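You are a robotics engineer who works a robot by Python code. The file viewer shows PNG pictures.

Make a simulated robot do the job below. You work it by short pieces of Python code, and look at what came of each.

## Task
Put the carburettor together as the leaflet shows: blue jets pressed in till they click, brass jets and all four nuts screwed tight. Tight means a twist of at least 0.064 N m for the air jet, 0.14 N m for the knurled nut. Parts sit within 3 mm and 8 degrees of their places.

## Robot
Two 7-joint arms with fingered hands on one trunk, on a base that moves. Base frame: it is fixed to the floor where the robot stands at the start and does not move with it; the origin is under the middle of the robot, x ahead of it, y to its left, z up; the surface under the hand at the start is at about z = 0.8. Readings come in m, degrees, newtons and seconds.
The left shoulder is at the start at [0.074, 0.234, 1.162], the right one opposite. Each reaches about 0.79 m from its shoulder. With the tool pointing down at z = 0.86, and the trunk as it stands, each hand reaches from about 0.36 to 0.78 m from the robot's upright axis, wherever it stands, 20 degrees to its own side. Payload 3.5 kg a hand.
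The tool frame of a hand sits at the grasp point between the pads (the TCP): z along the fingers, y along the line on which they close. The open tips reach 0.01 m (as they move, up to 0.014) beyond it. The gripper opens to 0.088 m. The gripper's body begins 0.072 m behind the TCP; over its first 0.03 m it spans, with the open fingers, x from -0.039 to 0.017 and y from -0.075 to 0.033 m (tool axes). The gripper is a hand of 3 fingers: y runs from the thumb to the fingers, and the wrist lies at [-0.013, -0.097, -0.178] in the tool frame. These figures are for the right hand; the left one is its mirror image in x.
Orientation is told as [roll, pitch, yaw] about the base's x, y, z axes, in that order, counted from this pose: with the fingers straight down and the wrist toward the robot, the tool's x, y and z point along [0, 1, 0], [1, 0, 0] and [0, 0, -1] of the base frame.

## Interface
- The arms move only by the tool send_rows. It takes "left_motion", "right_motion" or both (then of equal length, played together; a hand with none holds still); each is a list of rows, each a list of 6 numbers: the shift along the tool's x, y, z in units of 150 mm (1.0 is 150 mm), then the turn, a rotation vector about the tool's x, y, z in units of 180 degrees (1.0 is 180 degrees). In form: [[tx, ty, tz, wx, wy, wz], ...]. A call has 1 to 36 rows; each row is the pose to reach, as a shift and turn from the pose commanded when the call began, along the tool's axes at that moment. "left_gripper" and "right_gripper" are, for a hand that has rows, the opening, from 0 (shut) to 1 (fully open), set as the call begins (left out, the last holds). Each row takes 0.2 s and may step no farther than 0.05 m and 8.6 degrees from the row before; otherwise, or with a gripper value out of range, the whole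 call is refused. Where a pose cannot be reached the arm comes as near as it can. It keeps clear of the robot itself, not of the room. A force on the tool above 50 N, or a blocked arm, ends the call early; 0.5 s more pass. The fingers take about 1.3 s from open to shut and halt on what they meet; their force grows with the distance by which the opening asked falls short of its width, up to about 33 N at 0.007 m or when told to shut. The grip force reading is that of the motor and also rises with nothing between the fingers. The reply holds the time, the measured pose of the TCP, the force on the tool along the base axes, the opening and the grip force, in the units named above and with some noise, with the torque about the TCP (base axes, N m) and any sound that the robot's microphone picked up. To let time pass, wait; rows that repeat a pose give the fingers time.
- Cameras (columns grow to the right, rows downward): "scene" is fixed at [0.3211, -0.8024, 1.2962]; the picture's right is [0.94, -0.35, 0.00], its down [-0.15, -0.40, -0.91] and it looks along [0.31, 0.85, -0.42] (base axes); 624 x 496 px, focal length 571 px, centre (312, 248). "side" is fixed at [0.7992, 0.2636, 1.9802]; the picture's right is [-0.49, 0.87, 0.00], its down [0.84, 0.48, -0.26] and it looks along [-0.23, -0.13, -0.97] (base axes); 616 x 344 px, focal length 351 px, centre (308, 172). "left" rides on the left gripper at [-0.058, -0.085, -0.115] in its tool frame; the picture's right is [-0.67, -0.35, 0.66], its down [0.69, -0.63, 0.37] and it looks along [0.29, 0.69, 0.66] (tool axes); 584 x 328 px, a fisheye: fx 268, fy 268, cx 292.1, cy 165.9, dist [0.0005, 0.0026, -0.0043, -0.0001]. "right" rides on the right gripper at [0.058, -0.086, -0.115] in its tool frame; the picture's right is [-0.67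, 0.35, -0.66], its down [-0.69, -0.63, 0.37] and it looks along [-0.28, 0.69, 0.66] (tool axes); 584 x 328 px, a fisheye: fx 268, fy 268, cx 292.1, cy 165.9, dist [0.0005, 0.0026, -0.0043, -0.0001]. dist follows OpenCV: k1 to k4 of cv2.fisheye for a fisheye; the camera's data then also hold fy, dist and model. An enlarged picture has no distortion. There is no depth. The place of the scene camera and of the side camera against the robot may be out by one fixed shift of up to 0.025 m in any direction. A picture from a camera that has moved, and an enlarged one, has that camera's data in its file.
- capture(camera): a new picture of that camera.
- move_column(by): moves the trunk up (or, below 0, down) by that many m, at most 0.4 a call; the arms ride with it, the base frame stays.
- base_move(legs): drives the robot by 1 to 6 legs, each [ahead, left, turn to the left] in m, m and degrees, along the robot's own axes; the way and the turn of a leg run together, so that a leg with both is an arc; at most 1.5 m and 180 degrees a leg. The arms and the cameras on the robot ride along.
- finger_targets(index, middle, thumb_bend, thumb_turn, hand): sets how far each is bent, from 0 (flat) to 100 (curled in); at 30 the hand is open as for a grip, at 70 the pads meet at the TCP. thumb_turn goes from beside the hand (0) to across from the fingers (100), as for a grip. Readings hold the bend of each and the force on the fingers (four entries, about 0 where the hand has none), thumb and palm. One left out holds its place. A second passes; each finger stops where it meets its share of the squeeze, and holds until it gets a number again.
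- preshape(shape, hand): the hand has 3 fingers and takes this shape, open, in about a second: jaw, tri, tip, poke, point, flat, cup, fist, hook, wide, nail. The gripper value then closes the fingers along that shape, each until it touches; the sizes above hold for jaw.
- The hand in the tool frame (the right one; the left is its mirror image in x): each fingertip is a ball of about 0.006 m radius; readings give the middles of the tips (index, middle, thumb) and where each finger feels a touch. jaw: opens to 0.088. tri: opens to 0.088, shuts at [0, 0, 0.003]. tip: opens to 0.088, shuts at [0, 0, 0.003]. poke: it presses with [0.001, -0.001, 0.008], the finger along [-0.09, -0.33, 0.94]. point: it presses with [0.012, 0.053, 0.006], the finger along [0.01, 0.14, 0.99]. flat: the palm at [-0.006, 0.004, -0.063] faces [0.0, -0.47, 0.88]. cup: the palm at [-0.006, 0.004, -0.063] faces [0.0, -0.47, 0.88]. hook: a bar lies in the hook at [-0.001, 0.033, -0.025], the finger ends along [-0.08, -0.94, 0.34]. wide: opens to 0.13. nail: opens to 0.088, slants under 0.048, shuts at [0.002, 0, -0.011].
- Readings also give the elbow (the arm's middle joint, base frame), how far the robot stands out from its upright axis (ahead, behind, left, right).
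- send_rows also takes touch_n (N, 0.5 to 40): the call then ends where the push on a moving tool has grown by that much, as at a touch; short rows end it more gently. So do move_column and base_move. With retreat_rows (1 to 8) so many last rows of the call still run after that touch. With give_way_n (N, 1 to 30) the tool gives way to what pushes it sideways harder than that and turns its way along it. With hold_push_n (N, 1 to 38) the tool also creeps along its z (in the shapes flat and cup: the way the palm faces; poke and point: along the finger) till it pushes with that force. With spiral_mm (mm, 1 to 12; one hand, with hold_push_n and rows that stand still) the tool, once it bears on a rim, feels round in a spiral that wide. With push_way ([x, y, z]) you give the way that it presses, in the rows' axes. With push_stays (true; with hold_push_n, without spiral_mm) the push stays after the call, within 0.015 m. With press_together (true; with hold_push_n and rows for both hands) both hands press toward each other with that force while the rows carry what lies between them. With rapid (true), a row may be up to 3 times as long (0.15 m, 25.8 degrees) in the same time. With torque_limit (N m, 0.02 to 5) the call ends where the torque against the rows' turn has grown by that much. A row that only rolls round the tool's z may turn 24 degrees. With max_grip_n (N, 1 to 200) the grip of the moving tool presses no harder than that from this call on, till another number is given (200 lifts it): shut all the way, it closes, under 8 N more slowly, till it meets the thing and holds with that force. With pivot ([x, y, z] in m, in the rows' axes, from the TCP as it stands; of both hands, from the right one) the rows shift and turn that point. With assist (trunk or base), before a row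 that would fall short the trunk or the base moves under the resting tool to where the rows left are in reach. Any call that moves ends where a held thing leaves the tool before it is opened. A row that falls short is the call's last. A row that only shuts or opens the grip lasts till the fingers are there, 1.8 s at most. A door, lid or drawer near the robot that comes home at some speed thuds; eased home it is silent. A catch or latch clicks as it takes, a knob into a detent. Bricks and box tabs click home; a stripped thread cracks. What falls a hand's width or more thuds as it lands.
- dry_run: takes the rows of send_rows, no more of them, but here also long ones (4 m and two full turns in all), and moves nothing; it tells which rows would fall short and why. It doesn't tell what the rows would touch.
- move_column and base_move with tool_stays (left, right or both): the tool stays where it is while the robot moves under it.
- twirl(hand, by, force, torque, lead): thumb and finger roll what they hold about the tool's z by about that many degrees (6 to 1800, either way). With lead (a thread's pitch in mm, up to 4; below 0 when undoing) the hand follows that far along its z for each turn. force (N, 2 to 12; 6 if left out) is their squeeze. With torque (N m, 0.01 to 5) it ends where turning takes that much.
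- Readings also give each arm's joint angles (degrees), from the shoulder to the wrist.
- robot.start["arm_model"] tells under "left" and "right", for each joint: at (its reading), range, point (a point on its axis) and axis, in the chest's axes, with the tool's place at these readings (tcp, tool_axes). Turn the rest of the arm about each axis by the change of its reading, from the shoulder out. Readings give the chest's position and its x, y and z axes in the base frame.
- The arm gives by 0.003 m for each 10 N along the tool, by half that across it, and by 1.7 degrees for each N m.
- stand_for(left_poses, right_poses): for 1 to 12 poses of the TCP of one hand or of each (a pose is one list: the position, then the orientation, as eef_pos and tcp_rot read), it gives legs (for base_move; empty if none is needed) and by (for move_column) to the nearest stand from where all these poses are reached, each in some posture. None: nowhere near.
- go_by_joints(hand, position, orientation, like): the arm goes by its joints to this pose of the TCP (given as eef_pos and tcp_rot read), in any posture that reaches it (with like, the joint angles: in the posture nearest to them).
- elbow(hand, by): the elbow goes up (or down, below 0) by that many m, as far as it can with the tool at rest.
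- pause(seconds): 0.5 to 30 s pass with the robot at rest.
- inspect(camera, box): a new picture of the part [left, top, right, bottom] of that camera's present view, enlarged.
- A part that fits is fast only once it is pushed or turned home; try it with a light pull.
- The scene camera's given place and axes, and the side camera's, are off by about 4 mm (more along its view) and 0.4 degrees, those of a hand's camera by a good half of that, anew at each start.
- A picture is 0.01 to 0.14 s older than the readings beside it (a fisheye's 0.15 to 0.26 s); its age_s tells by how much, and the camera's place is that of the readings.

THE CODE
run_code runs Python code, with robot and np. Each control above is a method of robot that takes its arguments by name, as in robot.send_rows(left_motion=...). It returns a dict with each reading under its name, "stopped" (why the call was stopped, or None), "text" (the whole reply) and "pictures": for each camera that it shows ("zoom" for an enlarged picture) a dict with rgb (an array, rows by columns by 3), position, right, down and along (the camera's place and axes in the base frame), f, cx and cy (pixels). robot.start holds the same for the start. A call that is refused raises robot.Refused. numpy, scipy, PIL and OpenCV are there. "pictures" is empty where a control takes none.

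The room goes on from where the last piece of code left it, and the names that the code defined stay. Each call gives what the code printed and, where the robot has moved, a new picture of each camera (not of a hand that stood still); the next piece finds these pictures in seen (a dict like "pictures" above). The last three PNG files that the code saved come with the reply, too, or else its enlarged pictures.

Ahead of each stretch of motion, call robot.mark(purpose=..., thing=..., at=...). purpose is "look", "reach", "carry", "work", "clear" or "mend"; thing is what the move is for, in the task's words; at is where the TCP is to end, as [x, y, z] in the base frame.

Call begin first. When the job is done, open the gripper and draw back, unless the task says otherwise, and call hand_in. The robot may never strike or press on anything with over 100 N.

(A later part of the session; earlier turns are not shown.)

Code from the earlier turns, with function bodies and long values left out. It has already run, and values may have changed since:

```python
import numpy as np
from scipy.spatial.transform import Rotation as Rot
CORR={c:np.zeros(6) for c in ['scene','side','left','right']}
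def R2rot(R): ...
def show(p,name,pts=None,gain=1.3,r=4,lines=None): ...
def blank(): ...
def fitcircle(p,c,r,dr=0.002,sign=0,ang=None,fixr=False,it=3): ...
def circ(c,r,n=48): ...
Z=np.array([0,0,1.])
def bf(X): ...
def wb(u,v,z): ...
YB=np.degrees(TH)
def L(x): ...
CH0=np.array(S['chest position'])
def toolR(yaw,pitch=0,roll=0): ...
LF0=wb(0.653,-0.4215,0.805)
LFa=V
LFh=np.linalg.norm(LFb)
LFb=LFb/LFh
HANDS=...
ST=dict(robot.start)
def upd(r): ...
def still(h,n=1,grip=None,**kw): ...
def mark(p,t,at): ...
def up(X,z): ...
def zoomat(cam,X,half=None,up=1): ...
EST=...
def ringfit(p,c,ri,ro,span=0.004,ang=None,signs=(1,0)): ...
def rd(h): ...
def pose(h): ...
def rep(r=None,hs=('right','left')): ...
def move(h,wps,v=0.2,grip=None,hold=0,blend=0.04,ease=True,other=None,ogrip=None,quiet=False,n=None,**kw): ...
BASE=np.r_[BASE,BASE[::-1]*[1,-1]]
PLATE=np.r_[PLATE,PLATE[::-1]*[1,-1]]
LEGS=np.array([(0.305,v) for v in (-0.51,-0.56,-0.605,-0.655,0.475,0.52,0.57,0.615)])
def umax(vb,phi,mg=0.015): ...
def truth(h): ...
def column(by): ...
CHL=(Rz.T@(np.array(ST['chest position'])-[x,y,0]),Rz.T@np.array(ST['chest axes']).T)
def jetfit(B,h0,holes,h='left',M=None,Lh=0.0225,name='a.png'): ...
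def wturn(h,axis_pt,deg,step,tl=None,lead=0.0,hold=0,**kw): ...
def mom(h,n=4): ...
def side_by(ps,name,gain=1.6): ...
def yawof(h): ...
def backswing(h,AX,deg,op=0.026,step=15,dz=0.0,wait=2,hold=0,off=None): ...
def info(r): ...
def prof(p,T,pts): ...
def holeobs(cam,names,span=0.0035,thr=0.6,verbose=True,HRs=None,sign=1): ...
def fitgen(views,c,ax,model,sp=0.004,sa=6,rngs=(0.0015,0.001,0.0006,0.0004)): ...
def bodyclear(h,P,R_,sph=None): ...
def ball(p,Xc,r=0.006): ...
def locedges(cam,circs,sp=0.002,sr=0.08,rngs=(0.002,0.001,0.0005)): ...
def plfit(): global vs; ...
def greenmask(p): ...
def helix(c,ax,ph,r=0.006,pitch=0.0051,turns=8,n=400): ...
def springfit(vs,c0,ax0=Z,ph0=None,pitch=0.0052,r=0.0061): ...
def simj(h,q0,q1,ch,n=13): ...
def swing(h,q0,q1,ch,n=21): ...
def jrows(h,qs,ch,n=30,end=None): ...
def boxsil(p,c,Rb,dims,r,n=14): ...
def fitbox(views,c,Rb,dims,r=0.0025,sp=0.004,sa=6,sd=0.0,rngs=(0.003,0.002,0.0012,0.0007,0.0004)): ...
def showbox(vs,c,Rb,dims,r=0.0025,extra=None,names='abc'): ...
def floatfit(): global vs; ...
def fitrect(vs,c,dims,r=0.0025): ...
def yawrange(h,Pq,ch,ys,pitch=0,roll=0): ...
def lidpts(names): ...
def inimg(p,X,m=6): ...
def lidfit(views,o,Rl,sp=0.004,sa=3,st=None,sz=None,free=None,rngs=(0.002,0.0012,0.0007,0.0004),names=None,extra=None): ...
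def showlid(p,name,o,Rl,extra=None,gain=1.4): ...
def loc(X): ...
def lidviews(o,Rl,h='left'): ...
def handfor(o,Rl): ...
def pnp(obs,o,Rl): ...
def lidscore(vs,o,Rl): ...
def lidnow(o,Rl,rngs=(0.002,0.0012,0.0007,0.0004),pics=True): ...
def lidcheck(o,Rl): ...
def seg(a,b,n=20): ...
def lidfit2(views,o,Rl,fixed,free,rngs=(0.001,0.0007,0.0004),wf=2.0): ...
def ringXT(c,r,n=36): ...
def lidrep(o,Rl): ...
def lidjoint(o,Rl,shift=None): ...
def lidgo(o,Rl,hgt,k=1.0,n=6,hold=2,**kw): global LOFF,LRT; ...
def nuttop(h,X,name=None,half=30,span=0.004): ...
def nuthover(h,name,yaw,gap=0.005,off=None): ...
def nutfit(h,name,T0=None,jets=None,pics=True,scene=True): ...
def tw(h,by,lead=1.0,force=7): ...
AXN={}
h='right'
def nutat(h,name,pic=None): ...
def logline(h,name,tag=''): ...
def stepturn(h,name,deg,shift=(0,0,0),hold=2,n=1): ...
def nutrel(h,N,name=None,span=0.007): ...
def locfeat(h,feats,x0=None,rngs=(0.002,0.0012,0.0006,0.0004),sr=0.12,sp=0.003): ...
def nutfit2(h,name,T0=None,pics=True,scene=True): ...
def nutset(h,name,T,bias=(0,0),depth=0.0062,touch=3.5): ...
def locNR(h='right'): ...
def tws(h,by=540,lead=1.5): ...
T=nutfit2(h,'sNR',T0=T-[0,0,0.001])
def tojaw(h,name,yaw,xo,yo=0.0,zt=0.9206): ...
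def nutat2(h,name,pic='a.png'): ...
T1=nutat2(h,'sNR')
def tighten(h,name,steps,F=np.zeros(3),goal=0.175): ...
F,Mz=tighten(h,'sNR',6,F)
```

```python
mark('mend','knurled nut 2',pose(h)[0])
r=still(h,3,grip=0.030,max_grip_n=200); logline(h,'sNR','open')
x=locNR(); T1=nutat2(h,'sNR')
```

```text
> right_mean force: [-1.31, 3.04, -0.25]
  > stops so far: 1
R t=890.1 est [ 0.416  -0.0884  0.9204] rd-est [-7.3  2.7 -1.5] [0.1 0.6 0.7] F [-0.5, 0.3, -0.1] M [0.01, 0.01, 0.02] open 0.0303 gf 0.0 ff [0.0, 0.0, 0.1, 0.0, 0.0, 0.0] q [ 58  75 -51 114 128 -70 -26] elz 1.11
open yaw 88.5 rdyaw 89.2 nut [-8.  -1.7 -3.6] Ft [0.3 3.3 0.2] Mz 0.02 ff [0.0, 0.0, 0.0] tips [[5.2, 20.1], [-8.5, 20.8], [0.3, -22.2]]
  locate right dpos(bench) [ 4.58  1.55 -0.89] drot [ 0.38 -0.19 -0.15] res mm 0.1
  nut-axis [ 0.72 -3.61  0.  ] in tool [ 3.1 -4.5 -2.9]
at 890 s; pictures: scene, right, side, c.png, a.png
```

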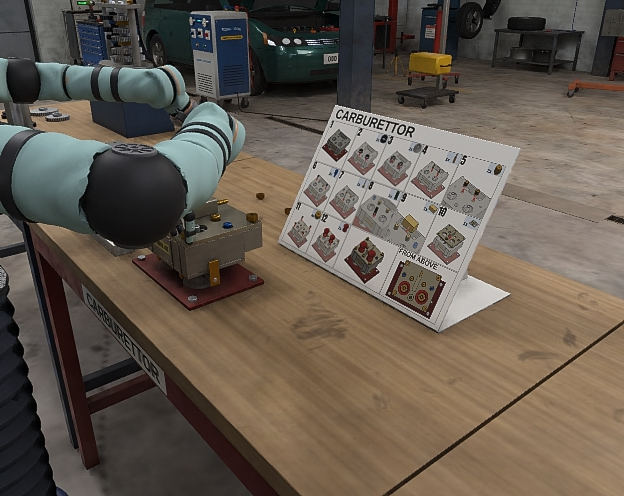

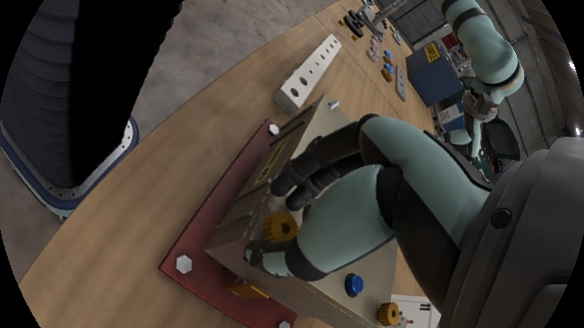

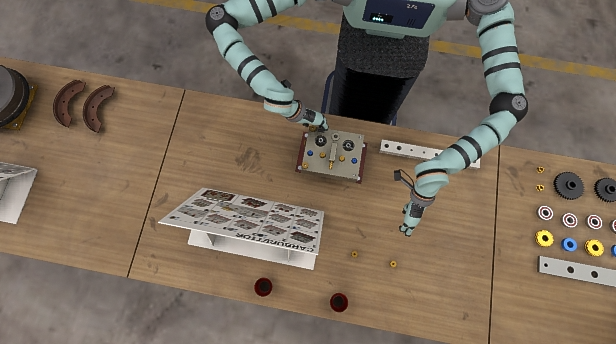

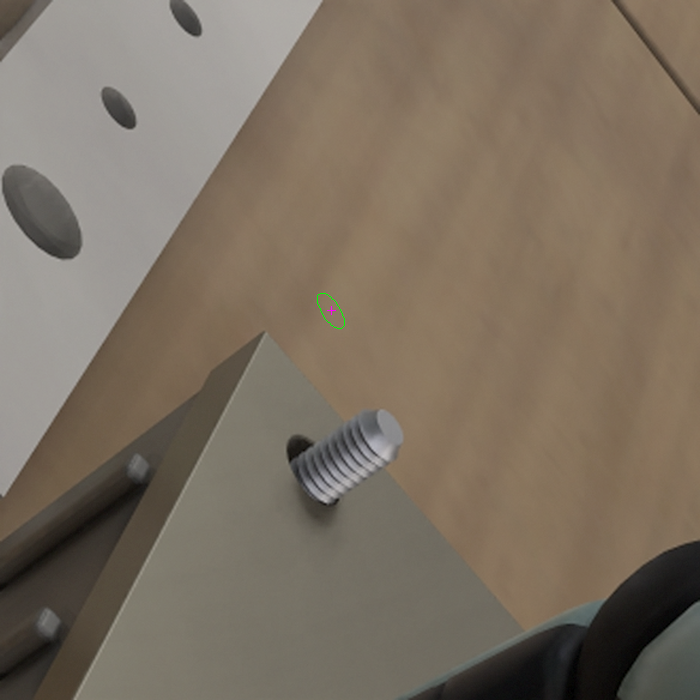

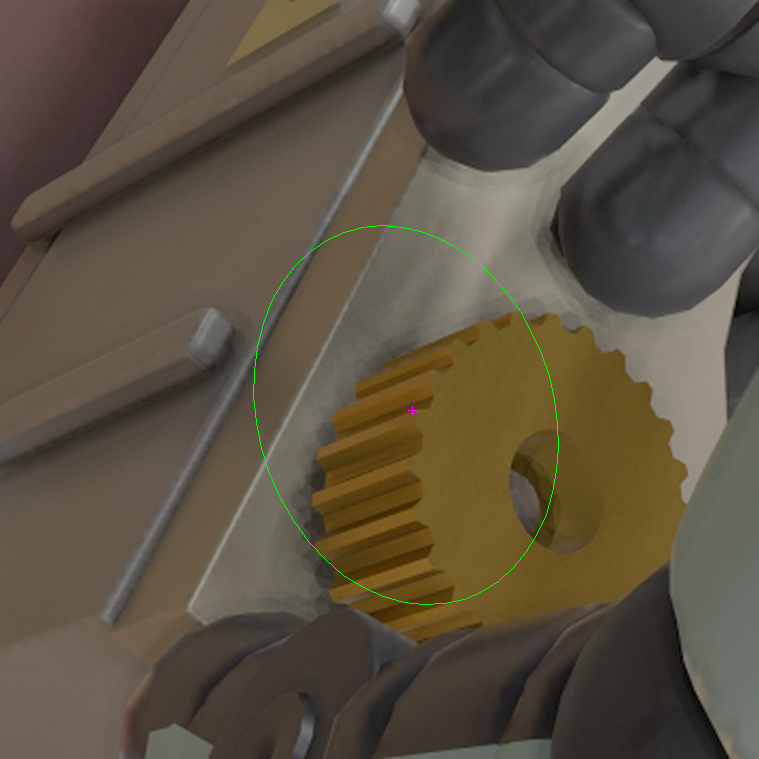

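```python
CORR.pop((h,round(ST['time'],2)),None)
Pr,Rr=rd(h); EST[h]=(Pr+wb(0.0011,-0.0006,-0.0002),Rr)
x=locNR(); T1=nutat2(h,'sNR'); P=truth(h); EST[h]=(P,Rr); Rn=toolR(92)
Pg=T1-Rn@np.array([0.0008,0.0003,-0.0020]); print((bf(Pg-P)*1000).round(1))
mark('mend','knurled nut 2',Pg)
r=move(h,[(Pg,Rn)],n=5,hold=3)
x=locNR(); T1=nutat2(h,'sNR')
```

```text
locate right dpos(bench) [-0.54  0.75  1.23] drot [-0.01 -0.06  0.06] res mm 0.27
  nut-axis [-0.29  0.12  0.  ] in tool [-7.1 -1.8 -2.6]
[ 7.9 -2.2  0.6]
  > right_mean force: [-0.08, -0.04, -0.36]
  > stops so far: 1
R t=891.8 est [ 0.4172 -0.0878  0.9205] rd-est [ 5.8 -2.5  0.7] [-0.4 -0.5 -1. ] F [-0.3, -0.1, -0.4] M [0.01, 0.01, 0.03] open 0.0303 gf 0.0 ff [0.0, 0.1, 0.0, 0.0, 0.0, 0.1] q [ 59  73 -51 110 130 -73 -28] elz 1.11
  locate right dpos(bench) [-1.33  0.17 -0.91] drot [-0.43  0.15  0.15] res mm 0.1
  nut-axis [-2.08  3.11  0.  ] in tool [ 1.2  3.1 -2.9]
at 892 s; pictures: scene, right, side, c.png, a.png
```

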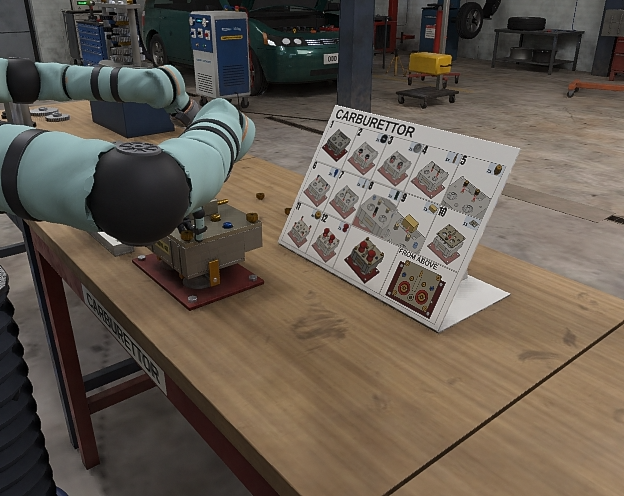

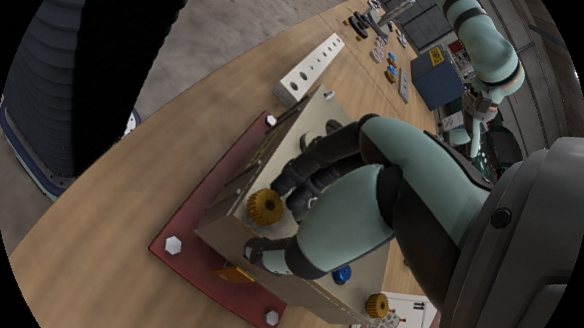

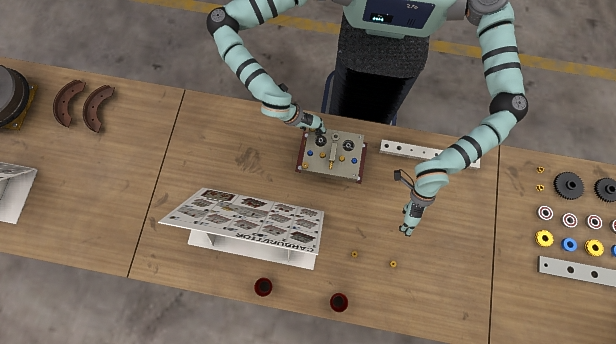

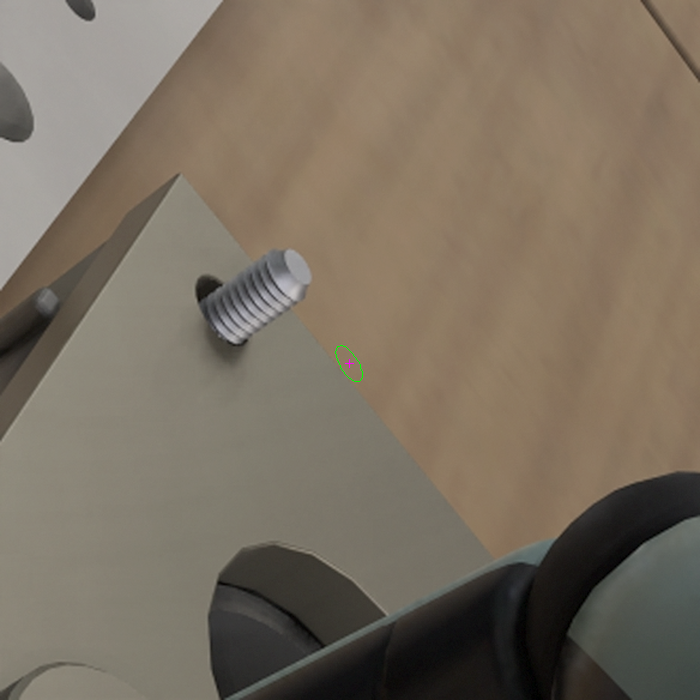

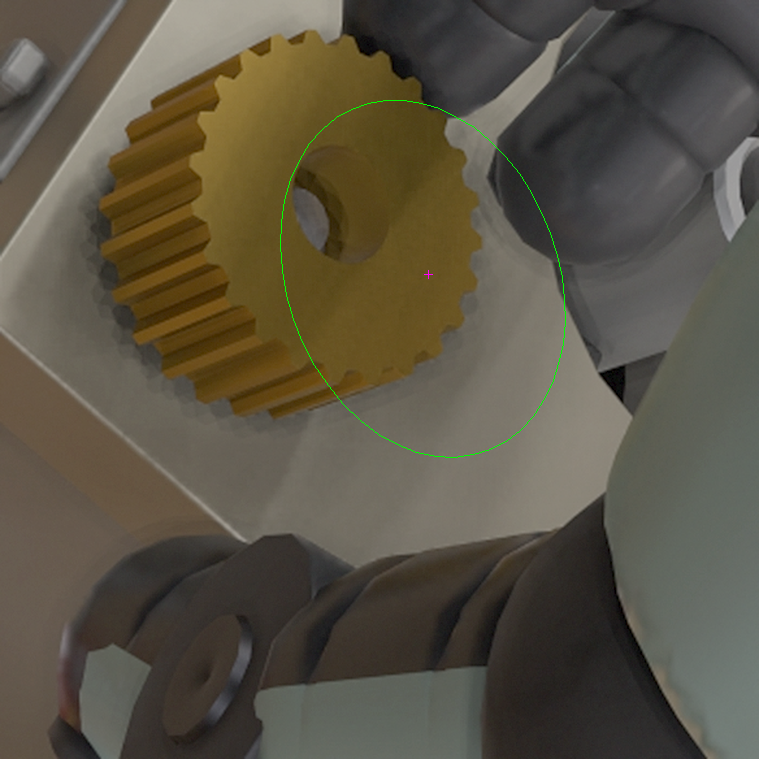

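```python
CORR.pop((h,round(ST['time'],2)),None)
Pr,Rr=rd(h); EST[h]=(Pr+wb(0.0008,-0.0003,0.0003),Rr)
x=locNR(); T1=nutat2(h,'sNR'); P=truth(h); EST[h]=(P,Rr); Rn=Rr
Pg=T1-Rn@np.array([0.0008,0.0003,-0.0020]); print((bf(Pg-P)*1000).round(1), R2rot(Rr))
r=move(h,[(Pg,Rn)],n=5,hold=3)
x=locNR(); T1=nutat2(h,'sNR')
```

```text
locate right dpos(bench) [-0.44 -0.95  0.19] drot [-0.07 -0.    0.07] res mm 0.26
  nut-axis [-0.36  0.22  0.  ] in tool [ 6.9  4.3 -0.9]
[-6.2  3.8 -1.2] [ -0.3   0.5 110. ]
  > right_mean force: [0.41, 0.09, 0.09]
  > stops so far: 1
R t=893.5 est [ 0.4171 -0.0877  0.9205] rd-est [-0.2  0.  -0.4] [0. 0. 0.] F [0.5, 0.4, 0.3] M [-0.01, -0.03, 0.01] open 0.0303 gf 0.0 ff [0.1, 0.1, 0.1, 0.0, 0.0, 0.0] q [ 59  74 -52 112 129 -72 -27] elz 1.11
  locate right dpos(bench) [ 0.13  0.28 -0.18] drot [-0.07 -0.01  0.07] res mm 0.26
  nut-axis [-0.35  0.18  0.  ] in tool [ 0.9 -0.  -2.2]
at 894 s; pictures: scene, right, side, c.png, a.png
```

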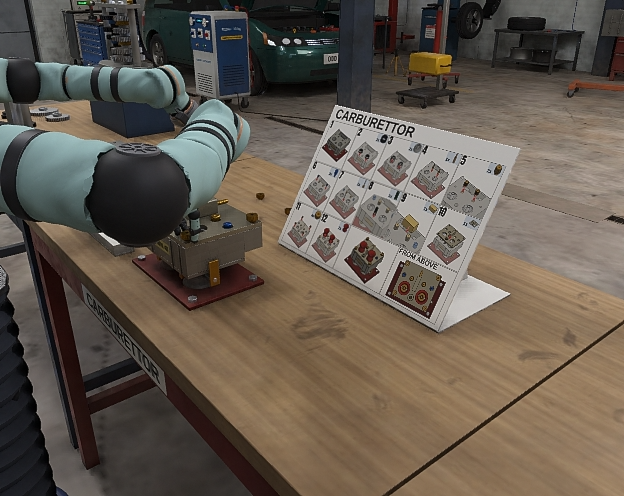

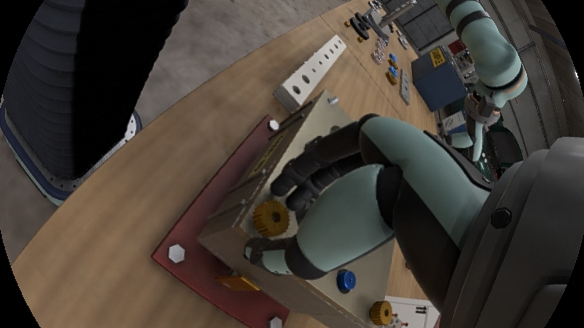

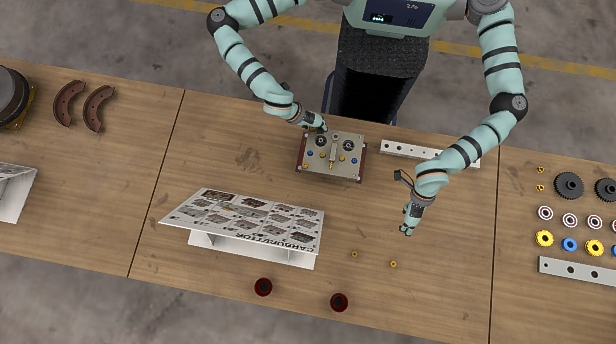

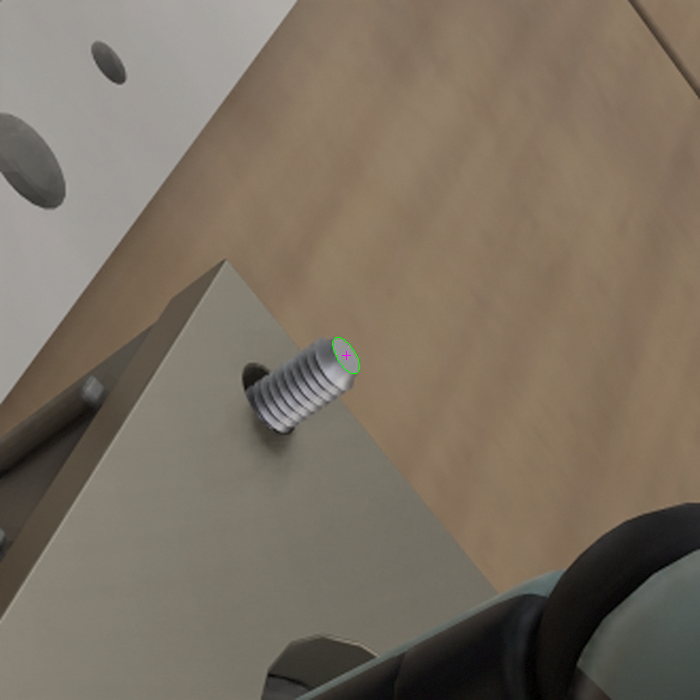

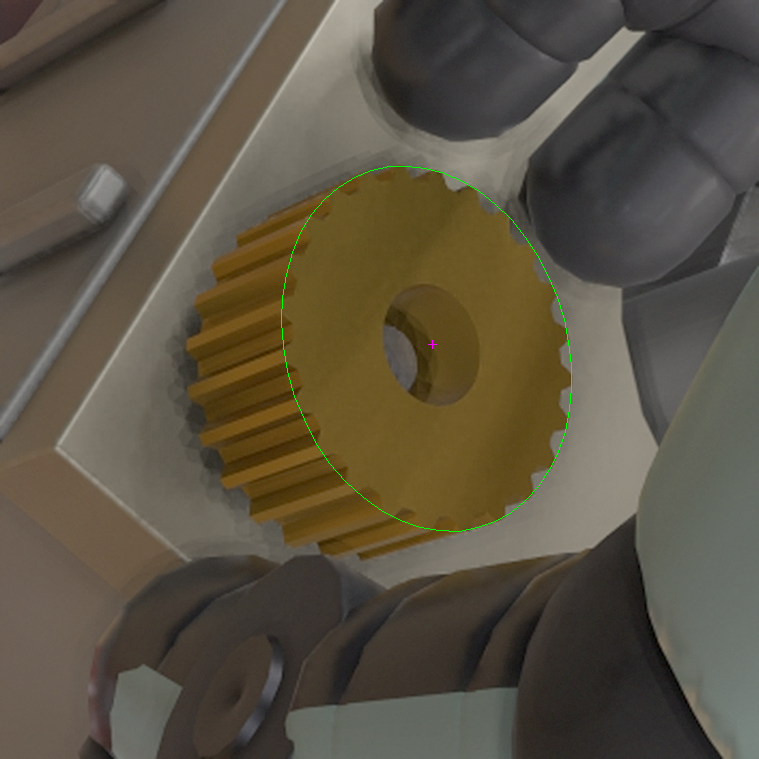

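```python
EST[h]=(truth(h),pose(h)[1]); AXN['sNR']=T1.copy()
mark('work','knurled nut 2',pose(h)[0])
r=still(h,3,grip=0.0,max_grip_n=18); F,Mz=logline(h,'sNR','shut'); print(np.array(ST[h+'_contact_force'])@pose(h)[1],ST[h+'_gripper_force'])
blank()
```

```text
> right_mean force: [0.05, 0.5, 0.06]
  > right_touch: [[0.0048, 0.008, 0.0024], [-0.006, 0.0061, 0.0025], [-0.0008, -0.0099, 0.0019]]
  > stops so far: 1
R t=895.1 est [ 0.4173 -0.0875  0.9203] rd-est [ 0.1 -0.2 -0.5] [0. 0. 0.] F [1.2, 0.5, -0.1] M [0.01, -0.01, -0.04] open 0.0101 gf 17.9 ff [11.7, 5.3, 0.0, 0.0, 16.9, 0.0] q [ 59  74 -52 112 129 -72 -27] elz 1.11
shut yaw 91.0 rdyaw 91.0 nut [ 1.   0.2 -2.7] Ft [-0.2  0.5 -0.1] Mz -0.04 ff [11.7, 5.3, 16.9] tips [[5.6, 10.5], [-9.7, 9.3], [-1.1, -13.5]]
[-1.2981  0.0603  0.1063] 17.9
at 895 s; pictures: scene, right, side, z.png
```

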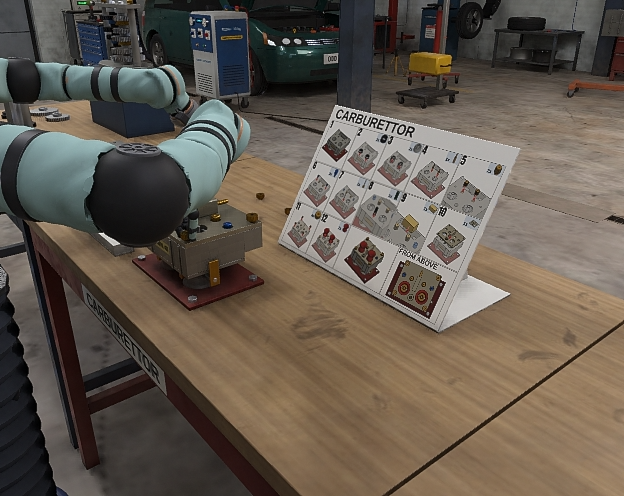

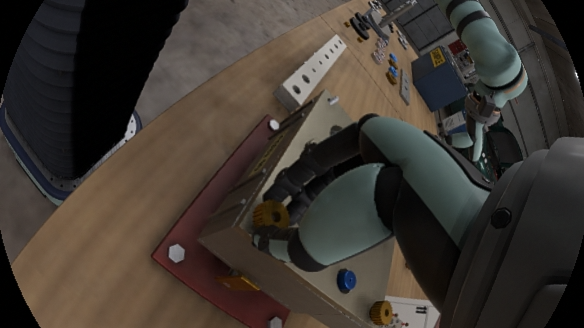

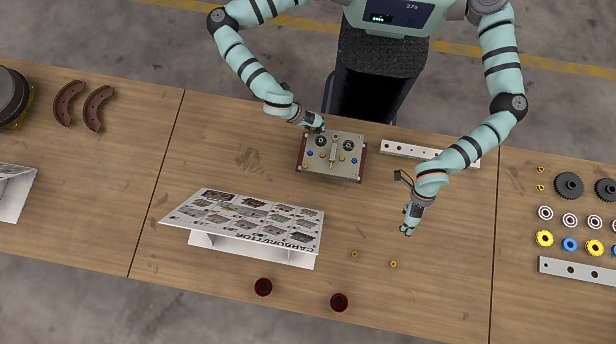

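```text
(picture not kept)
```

```python
def stepturn(h,name,deg,shift=(0,0,0),hold=2,n=1,**kw):
    P,R_=pose(h); c0=up(AXN[name],P[2]); rows=[]
    for i in range(1,n+1):
        Q=Rot.from_rotvec(-Z*np.radians(deg*i/n)); Pi=c0+Q.apply(P-c0)+R_@np.array(shift)*i/n; Ri=Q.as_matrix()@R_
        rows.append(L(np.r_[R_.T@(Pi-P)/0.15,Rot.from_matrix(R_.T@Ri).as_rotvec()/np.pi]))
    r=upd(robot.send_rows(**{h+'_motion':rows+[rows[-1]]*hold},**kw)); EST[h]=(Pi,Ri)
    if r['stopped'] or 'heard' in r: print('STOP/HEARD',r['stopped'],r.get('heard'))
    return r
def nutx(h,name): return (AXN[name]-rd(h)[0])@pose(h)[1]
def tighten(h,name,steps,xt,F=np.zeros(3),Mz=0,goal=0.175,**kw):
    for i in range(steps):
        ex=nutx(h,name)[0]-xt
        sh=np.clip([0.4*ex,F[1]*0.00012,0],-0.0007,0.0007)
        r=stepturn(h,name,3.5 if Mz<0.1 else 2.5,shift=sh,**(kw if i==0 else {})); F,Mz=logline(h,name)
        if r['stopped'] or 'heard' in r or Mz>goal or abs(F[0])>7 or abs(nutx(h,name)[0]-xt)>0.002: break
    return F,Mz
xt=nutx(h,'sNR')[0]-0.0002
F,Mz=tighten(h,'sNR',5,xt,F,max_grip_n=26); blank()
```

```text
yaw 87.5 rdyaw 87.7 nut [ 0.5 -0.3 -2.7] Ft [ 0.3 -0.4  0.1] Mz 0.08 ff [17.9, 9.0, 24.5] tips [[4.0, 11.1], [-8.4, 8.9], [-1.8, -13.3]]
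 yaw 84.0 rdyaw 84.4 nut [ 0.6 -0.  -2.7] Ft [0.4 1.8 0. ] Mz 0.09 ff [19.6, 9.7, 24.5] tips [[4.0, 11.1], [-8.4, 8.9], [-1.8, -13.3]]
 yaw 80.5 rdyaw 81.0 nut [ 0.6 -0.3 -2.9] Ft [-0.6 -1.1 -0.1] Mz 0.11 ff [18.9, 9.0, 26.1] tips [[4.0, 11.1], [-8.4, 8.9], [-3.2, -13.4]]
 yaw 78.0 rdyaw 78.3 nut [-0.6 -1.3 -3.5] Ft [-0.9  0.4 -1.1] Mz 0.14 ff [22.3, 8.9, 26.0] tips [[4.5, 10.8], [-8.4, 8.9], [-3.2, -13.4]]
 yaw 75.5 rdyaw 75.9 nut [-0.4 -1.2 -3.5] Ft [-0.5  0.2 -1.7] Mz 0.14 ff [22.4, 5.9, 26.2] tips [[4.5, 10.8], [-10.5, 7.6], [-2.3, -12.5]]
at 899 s; pictures: scene, right, side, z.png
```

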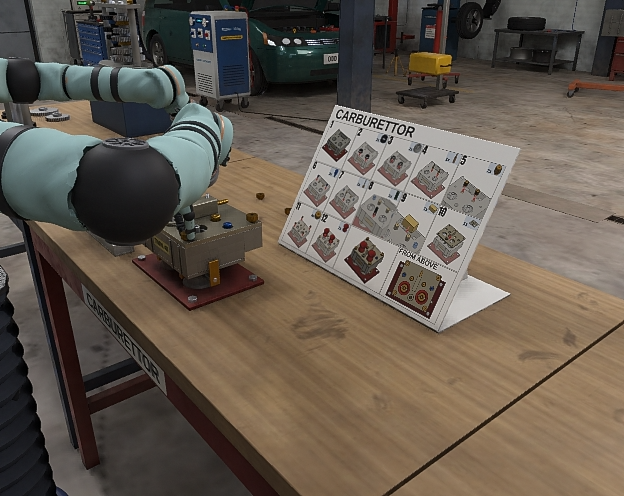

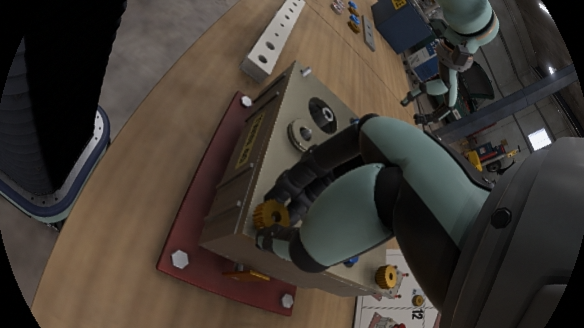

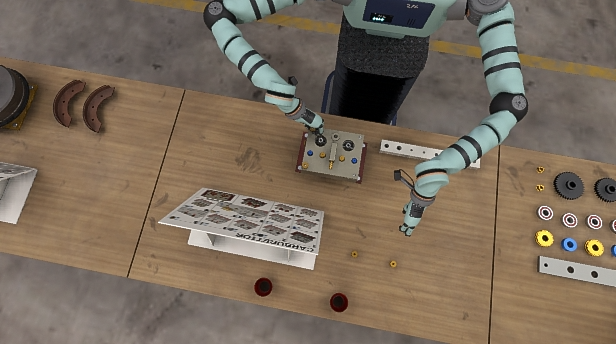

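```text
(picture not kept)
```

```python
def tighten(h,name,steps,xt,F=np.zeros(3),Mz=0,goal=0.175,**kw):
    for i in range(steps):
        ex=nutx(h,name)[0]-xt
        sh=np.clip([0.4*ex,F[1]*0.00012,F[2]*0.0003],-0.0007,0.0007)
        r=stepturn(h,name,3.5 if Mz<0.16 else 2.5,shift=sh,**(kw if i==0 else {})); F,Mz=logline(h,name)
        if r['stopped'] or 'heard' in r or Mz>goal or abs(F[0])>7 or abs(nutx(h,name)[0]-xt)>0.002: break
    return F,Mz
F,Mz=tighten(h,'sNR',4,0.0,F,Mz,goal=0.185); blank()
```

```text
yaw 72.0 rdyaw 72.6 nut [ 0.8 -0.5 -2.7] Ft [ 0.5 -2.8 -0.4] Mz 0.13 ff [21.9, 5.3, 26.2] tips [[6.1, 11.3], [-9.8, 5.4], [-2.3, -12.5]]
 yaw 68.5 rdyaw 68.8 nut [ 1.7 -0.1 -3.7] Ft [-2.8 -0.8  0. ] Mz 0.23 ff [24.4, 7.4, 26.6] tips [[6.1, 11.3], [-9.0, 7.1], [-1.5, -11.7]]
at 900 s; pictures: scene, right, side, z.png
```

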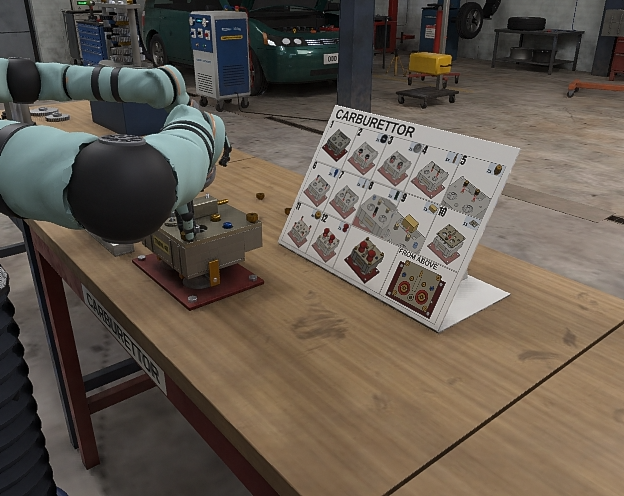

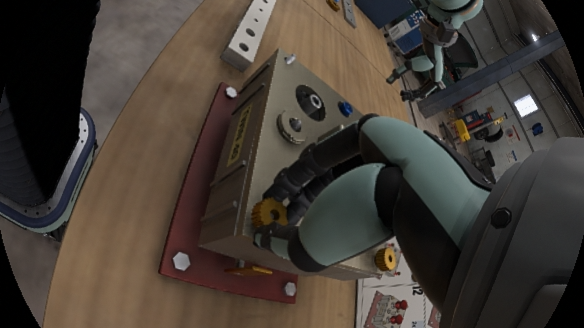

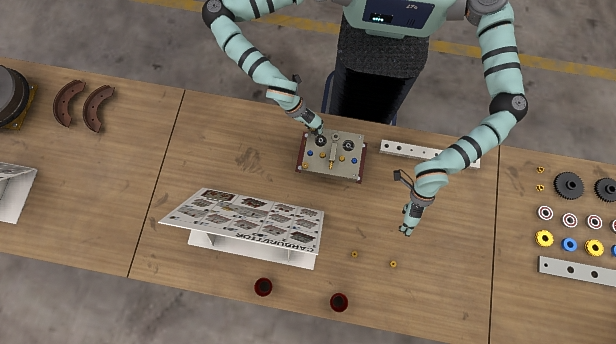

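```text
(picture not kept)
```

```python
m=mom(h,3); logline(h,'sNR'); blank()
```

```text
Mz [0.23 0.18 0.15 0.22] mean [0.042 0.03  0.195] F [2.24, -0.79, -0.1]
 yaw 68.5 rdyaw 68.8 nut [ 1.5 -0.1 -3.6] Ft [-2.3 -0.7  0.1] Mz 0.22 ff [24.7, 6.7, 27.6] tips [[4.7, 11.2], [-9.5, 6.2], [-1.8, -13.0]]
at 902 s; pictures: scene, side, z.png
```

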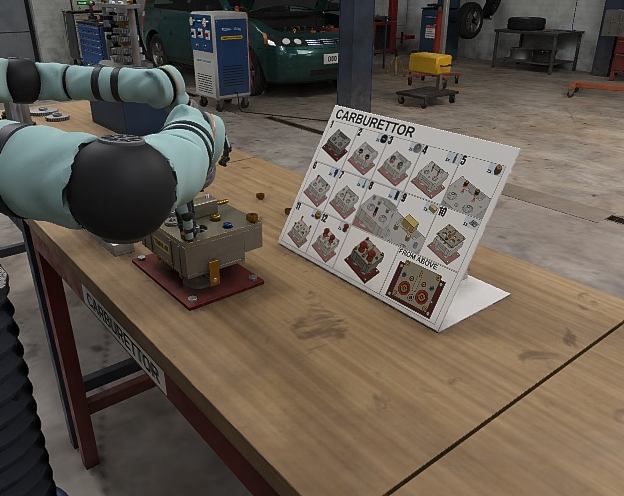

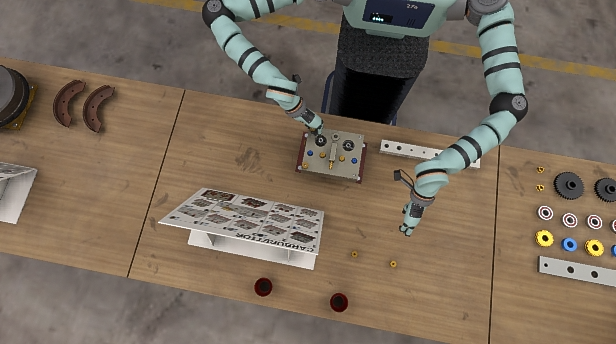

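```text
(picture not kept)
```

```python
print(HANDS); print(ST['stands out'],ST['robot x, y, heading'],ST['chest position'],ST['trunk travel left (down, up)'])
for ph in(0,-15,-30,-45,-60,-75,-90): print(ph,[round(umax(vb,ph),3) for vb in(-0.1,0,0.1,0.2,0.3)])
```

```text
[[ 0.     0.04   0.     0.012]
 [ 0.    -0.04   0.     0.012]
 [ 0.     0.045 -0.03   0.02 ]
 [ 0.    -0.04  -0.035  0.015]
 [-0.003  0.02  -0.07   0.025]
 [ 0.    -0.04  -0.07   0.022]
 [-0.01  -0.02  -0.095  0.035]
 [-0.012 -0.05  -0.12   0.04 ]
 [-0.013 -0.075 -0.15   0.045]
 [ 0.058 -0.086 -0.115  0.025]
 [ 0.03  -0.08  -0.125  0.02 ]]
[0.735, 0.233, 0.394, 0.568] [-0.056, 0.0874, 20.3] [-0.0369, 0.0915, 1.1418] [-0.219, 0.235]
0 [np.float64(0.105), np.float64(0.105), np.float64(0.105), np.float64(0.105), np.float64(0.073)]
-15 [np.float64(0.089), np.float64(0.089), np.float64(0.089), np.float64(0.089), np.float64(0.089)]
-30 [np.float64(0.077), np.float64(0.077), np.float64(0.077), np.float64(0.077), np.float64(0.077)]
-45 [np.float64(0.078), np.float64(0.078), np.float64(0.078), np.float64(0.078), np.float64(0.078)]
-60 [np.float64(0.089), np.float64(0.089), np.float64(0.089), np.float64(0.089), np.float64(0.089)]
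-75 [np.float64(0.105), np.float64(0.105), np.float64(0.105), np.float64(0.105), np.float64(0.105)]
-90 [np.float64(0.123), np.float64(0.123), np.float64(0.123), np.float64(0.123), np.float64(0.069)]
at 902 s; pictures: none, as the robot has not moved
```

```python
TA=wb(0.924,-0.144,0.853); TB=wb(0.925,0.088,0.853)
pl=zoomat('left',TB-[0,0,0.025],half=32,up=1.5); pa=zoomat('side',TA-[0,0,0.01],half=16,up=1.1); pb=zoomat('side',TB-[0,0,0.01],half=16,up=1.1)
def tl(T): return [circ(T,0.028),circ(T-[0,0,0.05],0.019),circ(T-[0,0,0.042],0.023)]
show(pl,'a.png',np.array([TB]),lines=tl(TB),gain=1.5); show(pa,'b.png',np.array([TA]),lines=tl(TA),gain=1.8); show(pb,'c.png',np.array([TB]),lines=tl(TB),gain=1.8)
print(PLATE,BASE,LEGS,CH0,CHL)
```

```text
[[ 0.188  0.085]
 [ 0.174  0.13 ]
 [ 0.13   0.16 ]
 [ 0.     0.17 ]
 [-0.12   0.16 ]
 [-0.17   0.1  ]
 [-0.17  -0.1  ]
 [-0.12  -0.16 ]
 [ 0.    -0.17 ]
 [ 0.13  -0.16 ]
 [ 0.174 -0.13 ]
 [ 0.188 -0.085]] [[ 0.24   0.12 ]
 [ 0.215  0.175]
 [ 0.     0.22 ]
 [-0.18   0.22 ]
 [-0.24   0.14 ]
 [-0.24  -0.14 ]
 [-0.18  -0.22 ]
 [ 0.    -0.22 ]
 [ 0.215 -0.175]
 [ 0.24  -0.12 ]] [[ 0.305 -0.51 ]
 [ 0.305 -0.56 ]
 [ 0.305 -0.605]
 [ 0.305 -0.655]
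 [ 0.305  0.475]
 [ 0.305  0.52 ]
 [ 0.305  0.57 ]
 [ 0.305  0.615]] [ 0.0161 -0.      1.1469] (array([0.0632, 0.0003, 1.0278]), array([[ 0.9545, -0.0014,  0.2982],
       [ 0.0015,  1.    , -0.0004],
       [-0.2982,  0.0008,  0.9545]]))
at 902 s; pictures: a.png, b.png, c.png
```

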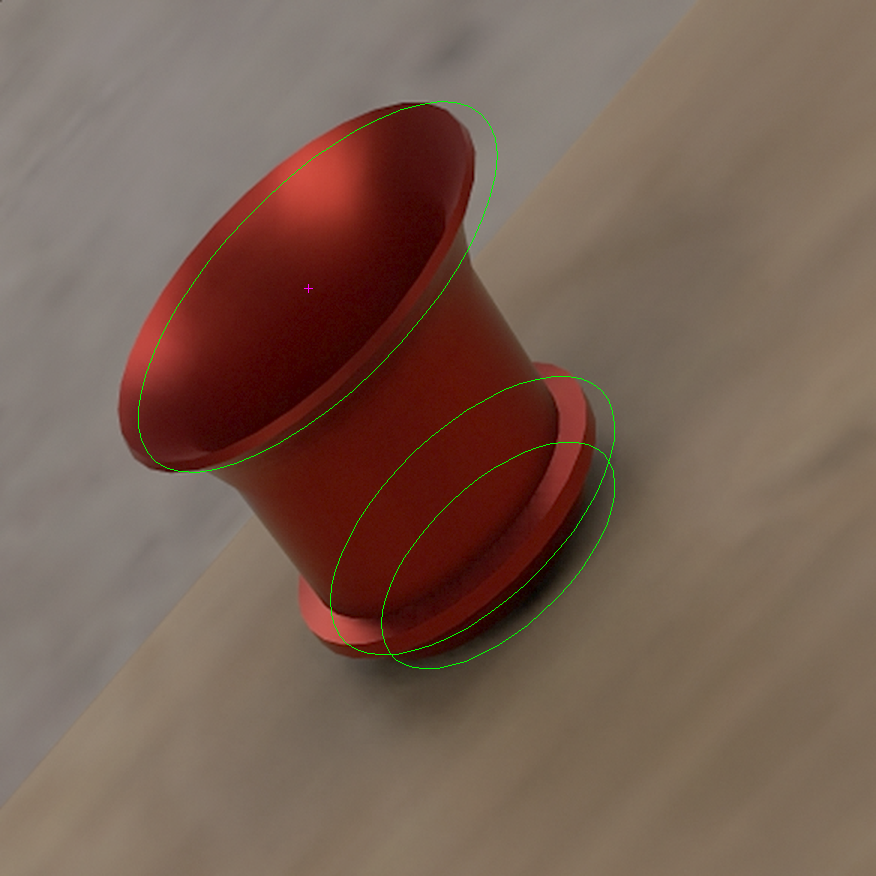

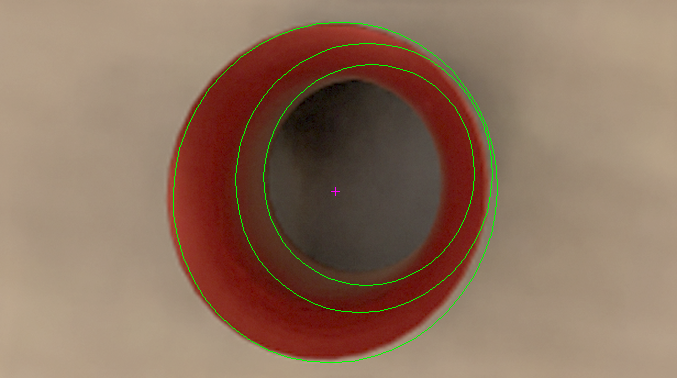

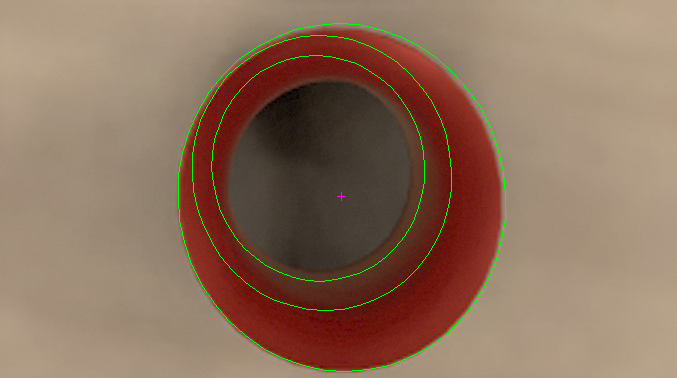

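```python
TA=wb(0.9235,-0.1452,0.852); TB=wb(0.9255,0.0878,0.852)
x0,y0,h0=ST['robot x, y, heading']
def endstand(legs):
    x,y,hd=x0,y0,np.radians(h0)
    for a,l,t in legs:
        t=np.radians(t); k=1 if abs(t)<1e-6 else np.sin(t/2)/(t/2); c,s=np.cos(hd+t/2),np.sin(hd+t/2)
        x+=k*(a*c-l*s); y+=k*(a*s+l*c); hd+=t
    return np.r_[bf([x,y,0])[:2],np.degrees(hd)-YB].round(3)
for nm,T_ in(('A',TA),('B',TB)):
    for yw,pt in((0,0),(-45,0),(-90,0),(0,30),(-45,45),(-70,60)):
        try:
            r=robot.stand_for(left_poses=[L(np.r_[T_-[0,0,0.012],R2rot(toolR(yw,pt))])])
            print(nm,yw,pt,{k:r[k] for k in r if k in('legs','by')},endstand(r['legs']) if r.get('legs') else r['text'][:150])
        except Exception as e: print(nm,yw,pt,e)
```

```text
A 0 0 {'legs': [[0.15, -0.075, 0.0], [0.0, 0.0, -60.0]], 'by': -0.1} [  0.127   0.029 -58.727]
A -45 0 {'legs': [[0.15, -0.15, 0.0], [0.0, 0.0, -60.0]], 'by': -0.1} [  0.129  -0.046 -58.727]
A -90 0 {'legs': [[0.15, -0.15, 0.0], [0.0, 0.0, -60.0]], 'by': -0.1} [  0.129  -0.046 -58.727]
A 0 30 {'legs': [[0.15, -0.15, 0.0], [0.0, 0.0, -30.0]], 'by': -0.1} [  0.129  -0.046 -28.727]
A -45 45 {'legs': [[0.15, -0.15, 0.0], [0.0, 0.0, -30.0]], 'by': -0.1} [  0.129  -0.046 -28.727]
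A -70 60 {'legs': [[0.15, -0.075, 0.0], [0.0, 0.0, -60.0]], 'by': -0.1} [  0.127   0.029 -58.727]
B 0 0 {'legs': [[0.15, -0.15, 0.0], [0.0, 0.0, -30.0]], 'by': -0.1} [  0.129  -0.046 -28.727]
B -45 0 {'legs': [[0.15, 0.0, 0.0], [0.0, 0.0, -60.0]], 'by': -0.1} [  0.126   0.104 -58.727]
B -90 0 {'legs': [[0.15, 0.075, 0.0], [0.0, 0.0, -60.0]], 'by': -0.1} [  0.124   0.179 -58.727]
B 0 30 {'legs': [[0.15, -0.075, 0.0], [0.0, 0.0, -15.0]], 'by': -0.1} [  0.127   0.029 -13.727]
B -45 45 {'legs': [[0.15, 0.0, 0.0], [0.0, 0.0, -30.0]], 'by': -0.1} [  0.126   0.104 -28.727]
B -70 60 {'legs': [[0.15, 0.15, 0.0], [0.0, 0.0, -60.0]], 'by': -0.1} [  0.122   0.254 -58.727]
at 902 s; pictures: scene, side
```

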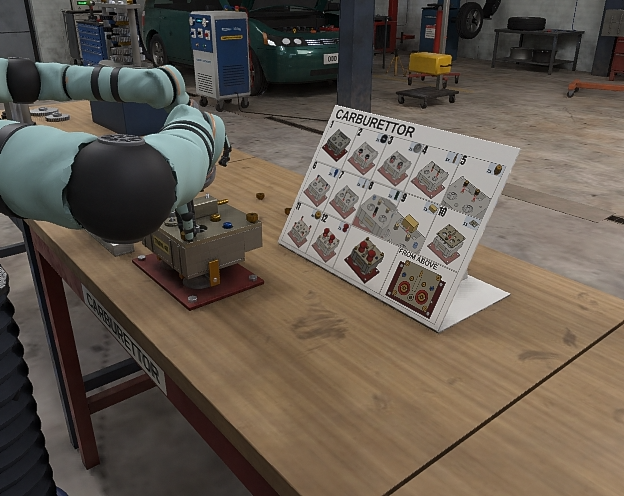

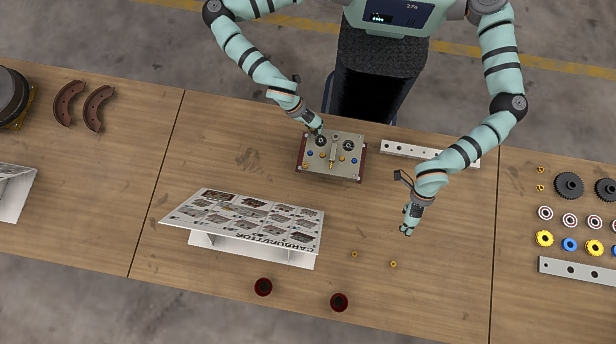

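```python
pa=zoomat('side',wb(0.82,-0.1,0.88),half=75,up=2.0)
lf=[seg(LF0,LF0+LFa*0.42),seg(LF0+LFb*LFh,LF0+LFb*LFh+LFa*0.42),seg(LF0,LF0+LFb*LFh)]
show(pa,'a.png',np.array([TA,TB]),lines=lf,gain=1.2)
pl=zoomat('left',wb(0.76,-0.02,0.88),half=70,up=1.6); show(pl,'b.png',np.array([TA,TB]),lines=lf,gain=1.2)
print(bf(LF0),bf(LFa),bf(LFb),LFh)
ps=zoomat('scene',wb(0.78,-0.38,0.86),half=70,up=1.4); show(ps,'c.png',np.array([TA,TB]),lines=lf,gain=1.0)
```

```text
[ 0.653  -0.4215  0.805 ] [0. 1. 0.] [0.5033 0.     0.8641] 0.3020347662107791
at 902 s; pictures: a.png, b.png, c.png
```

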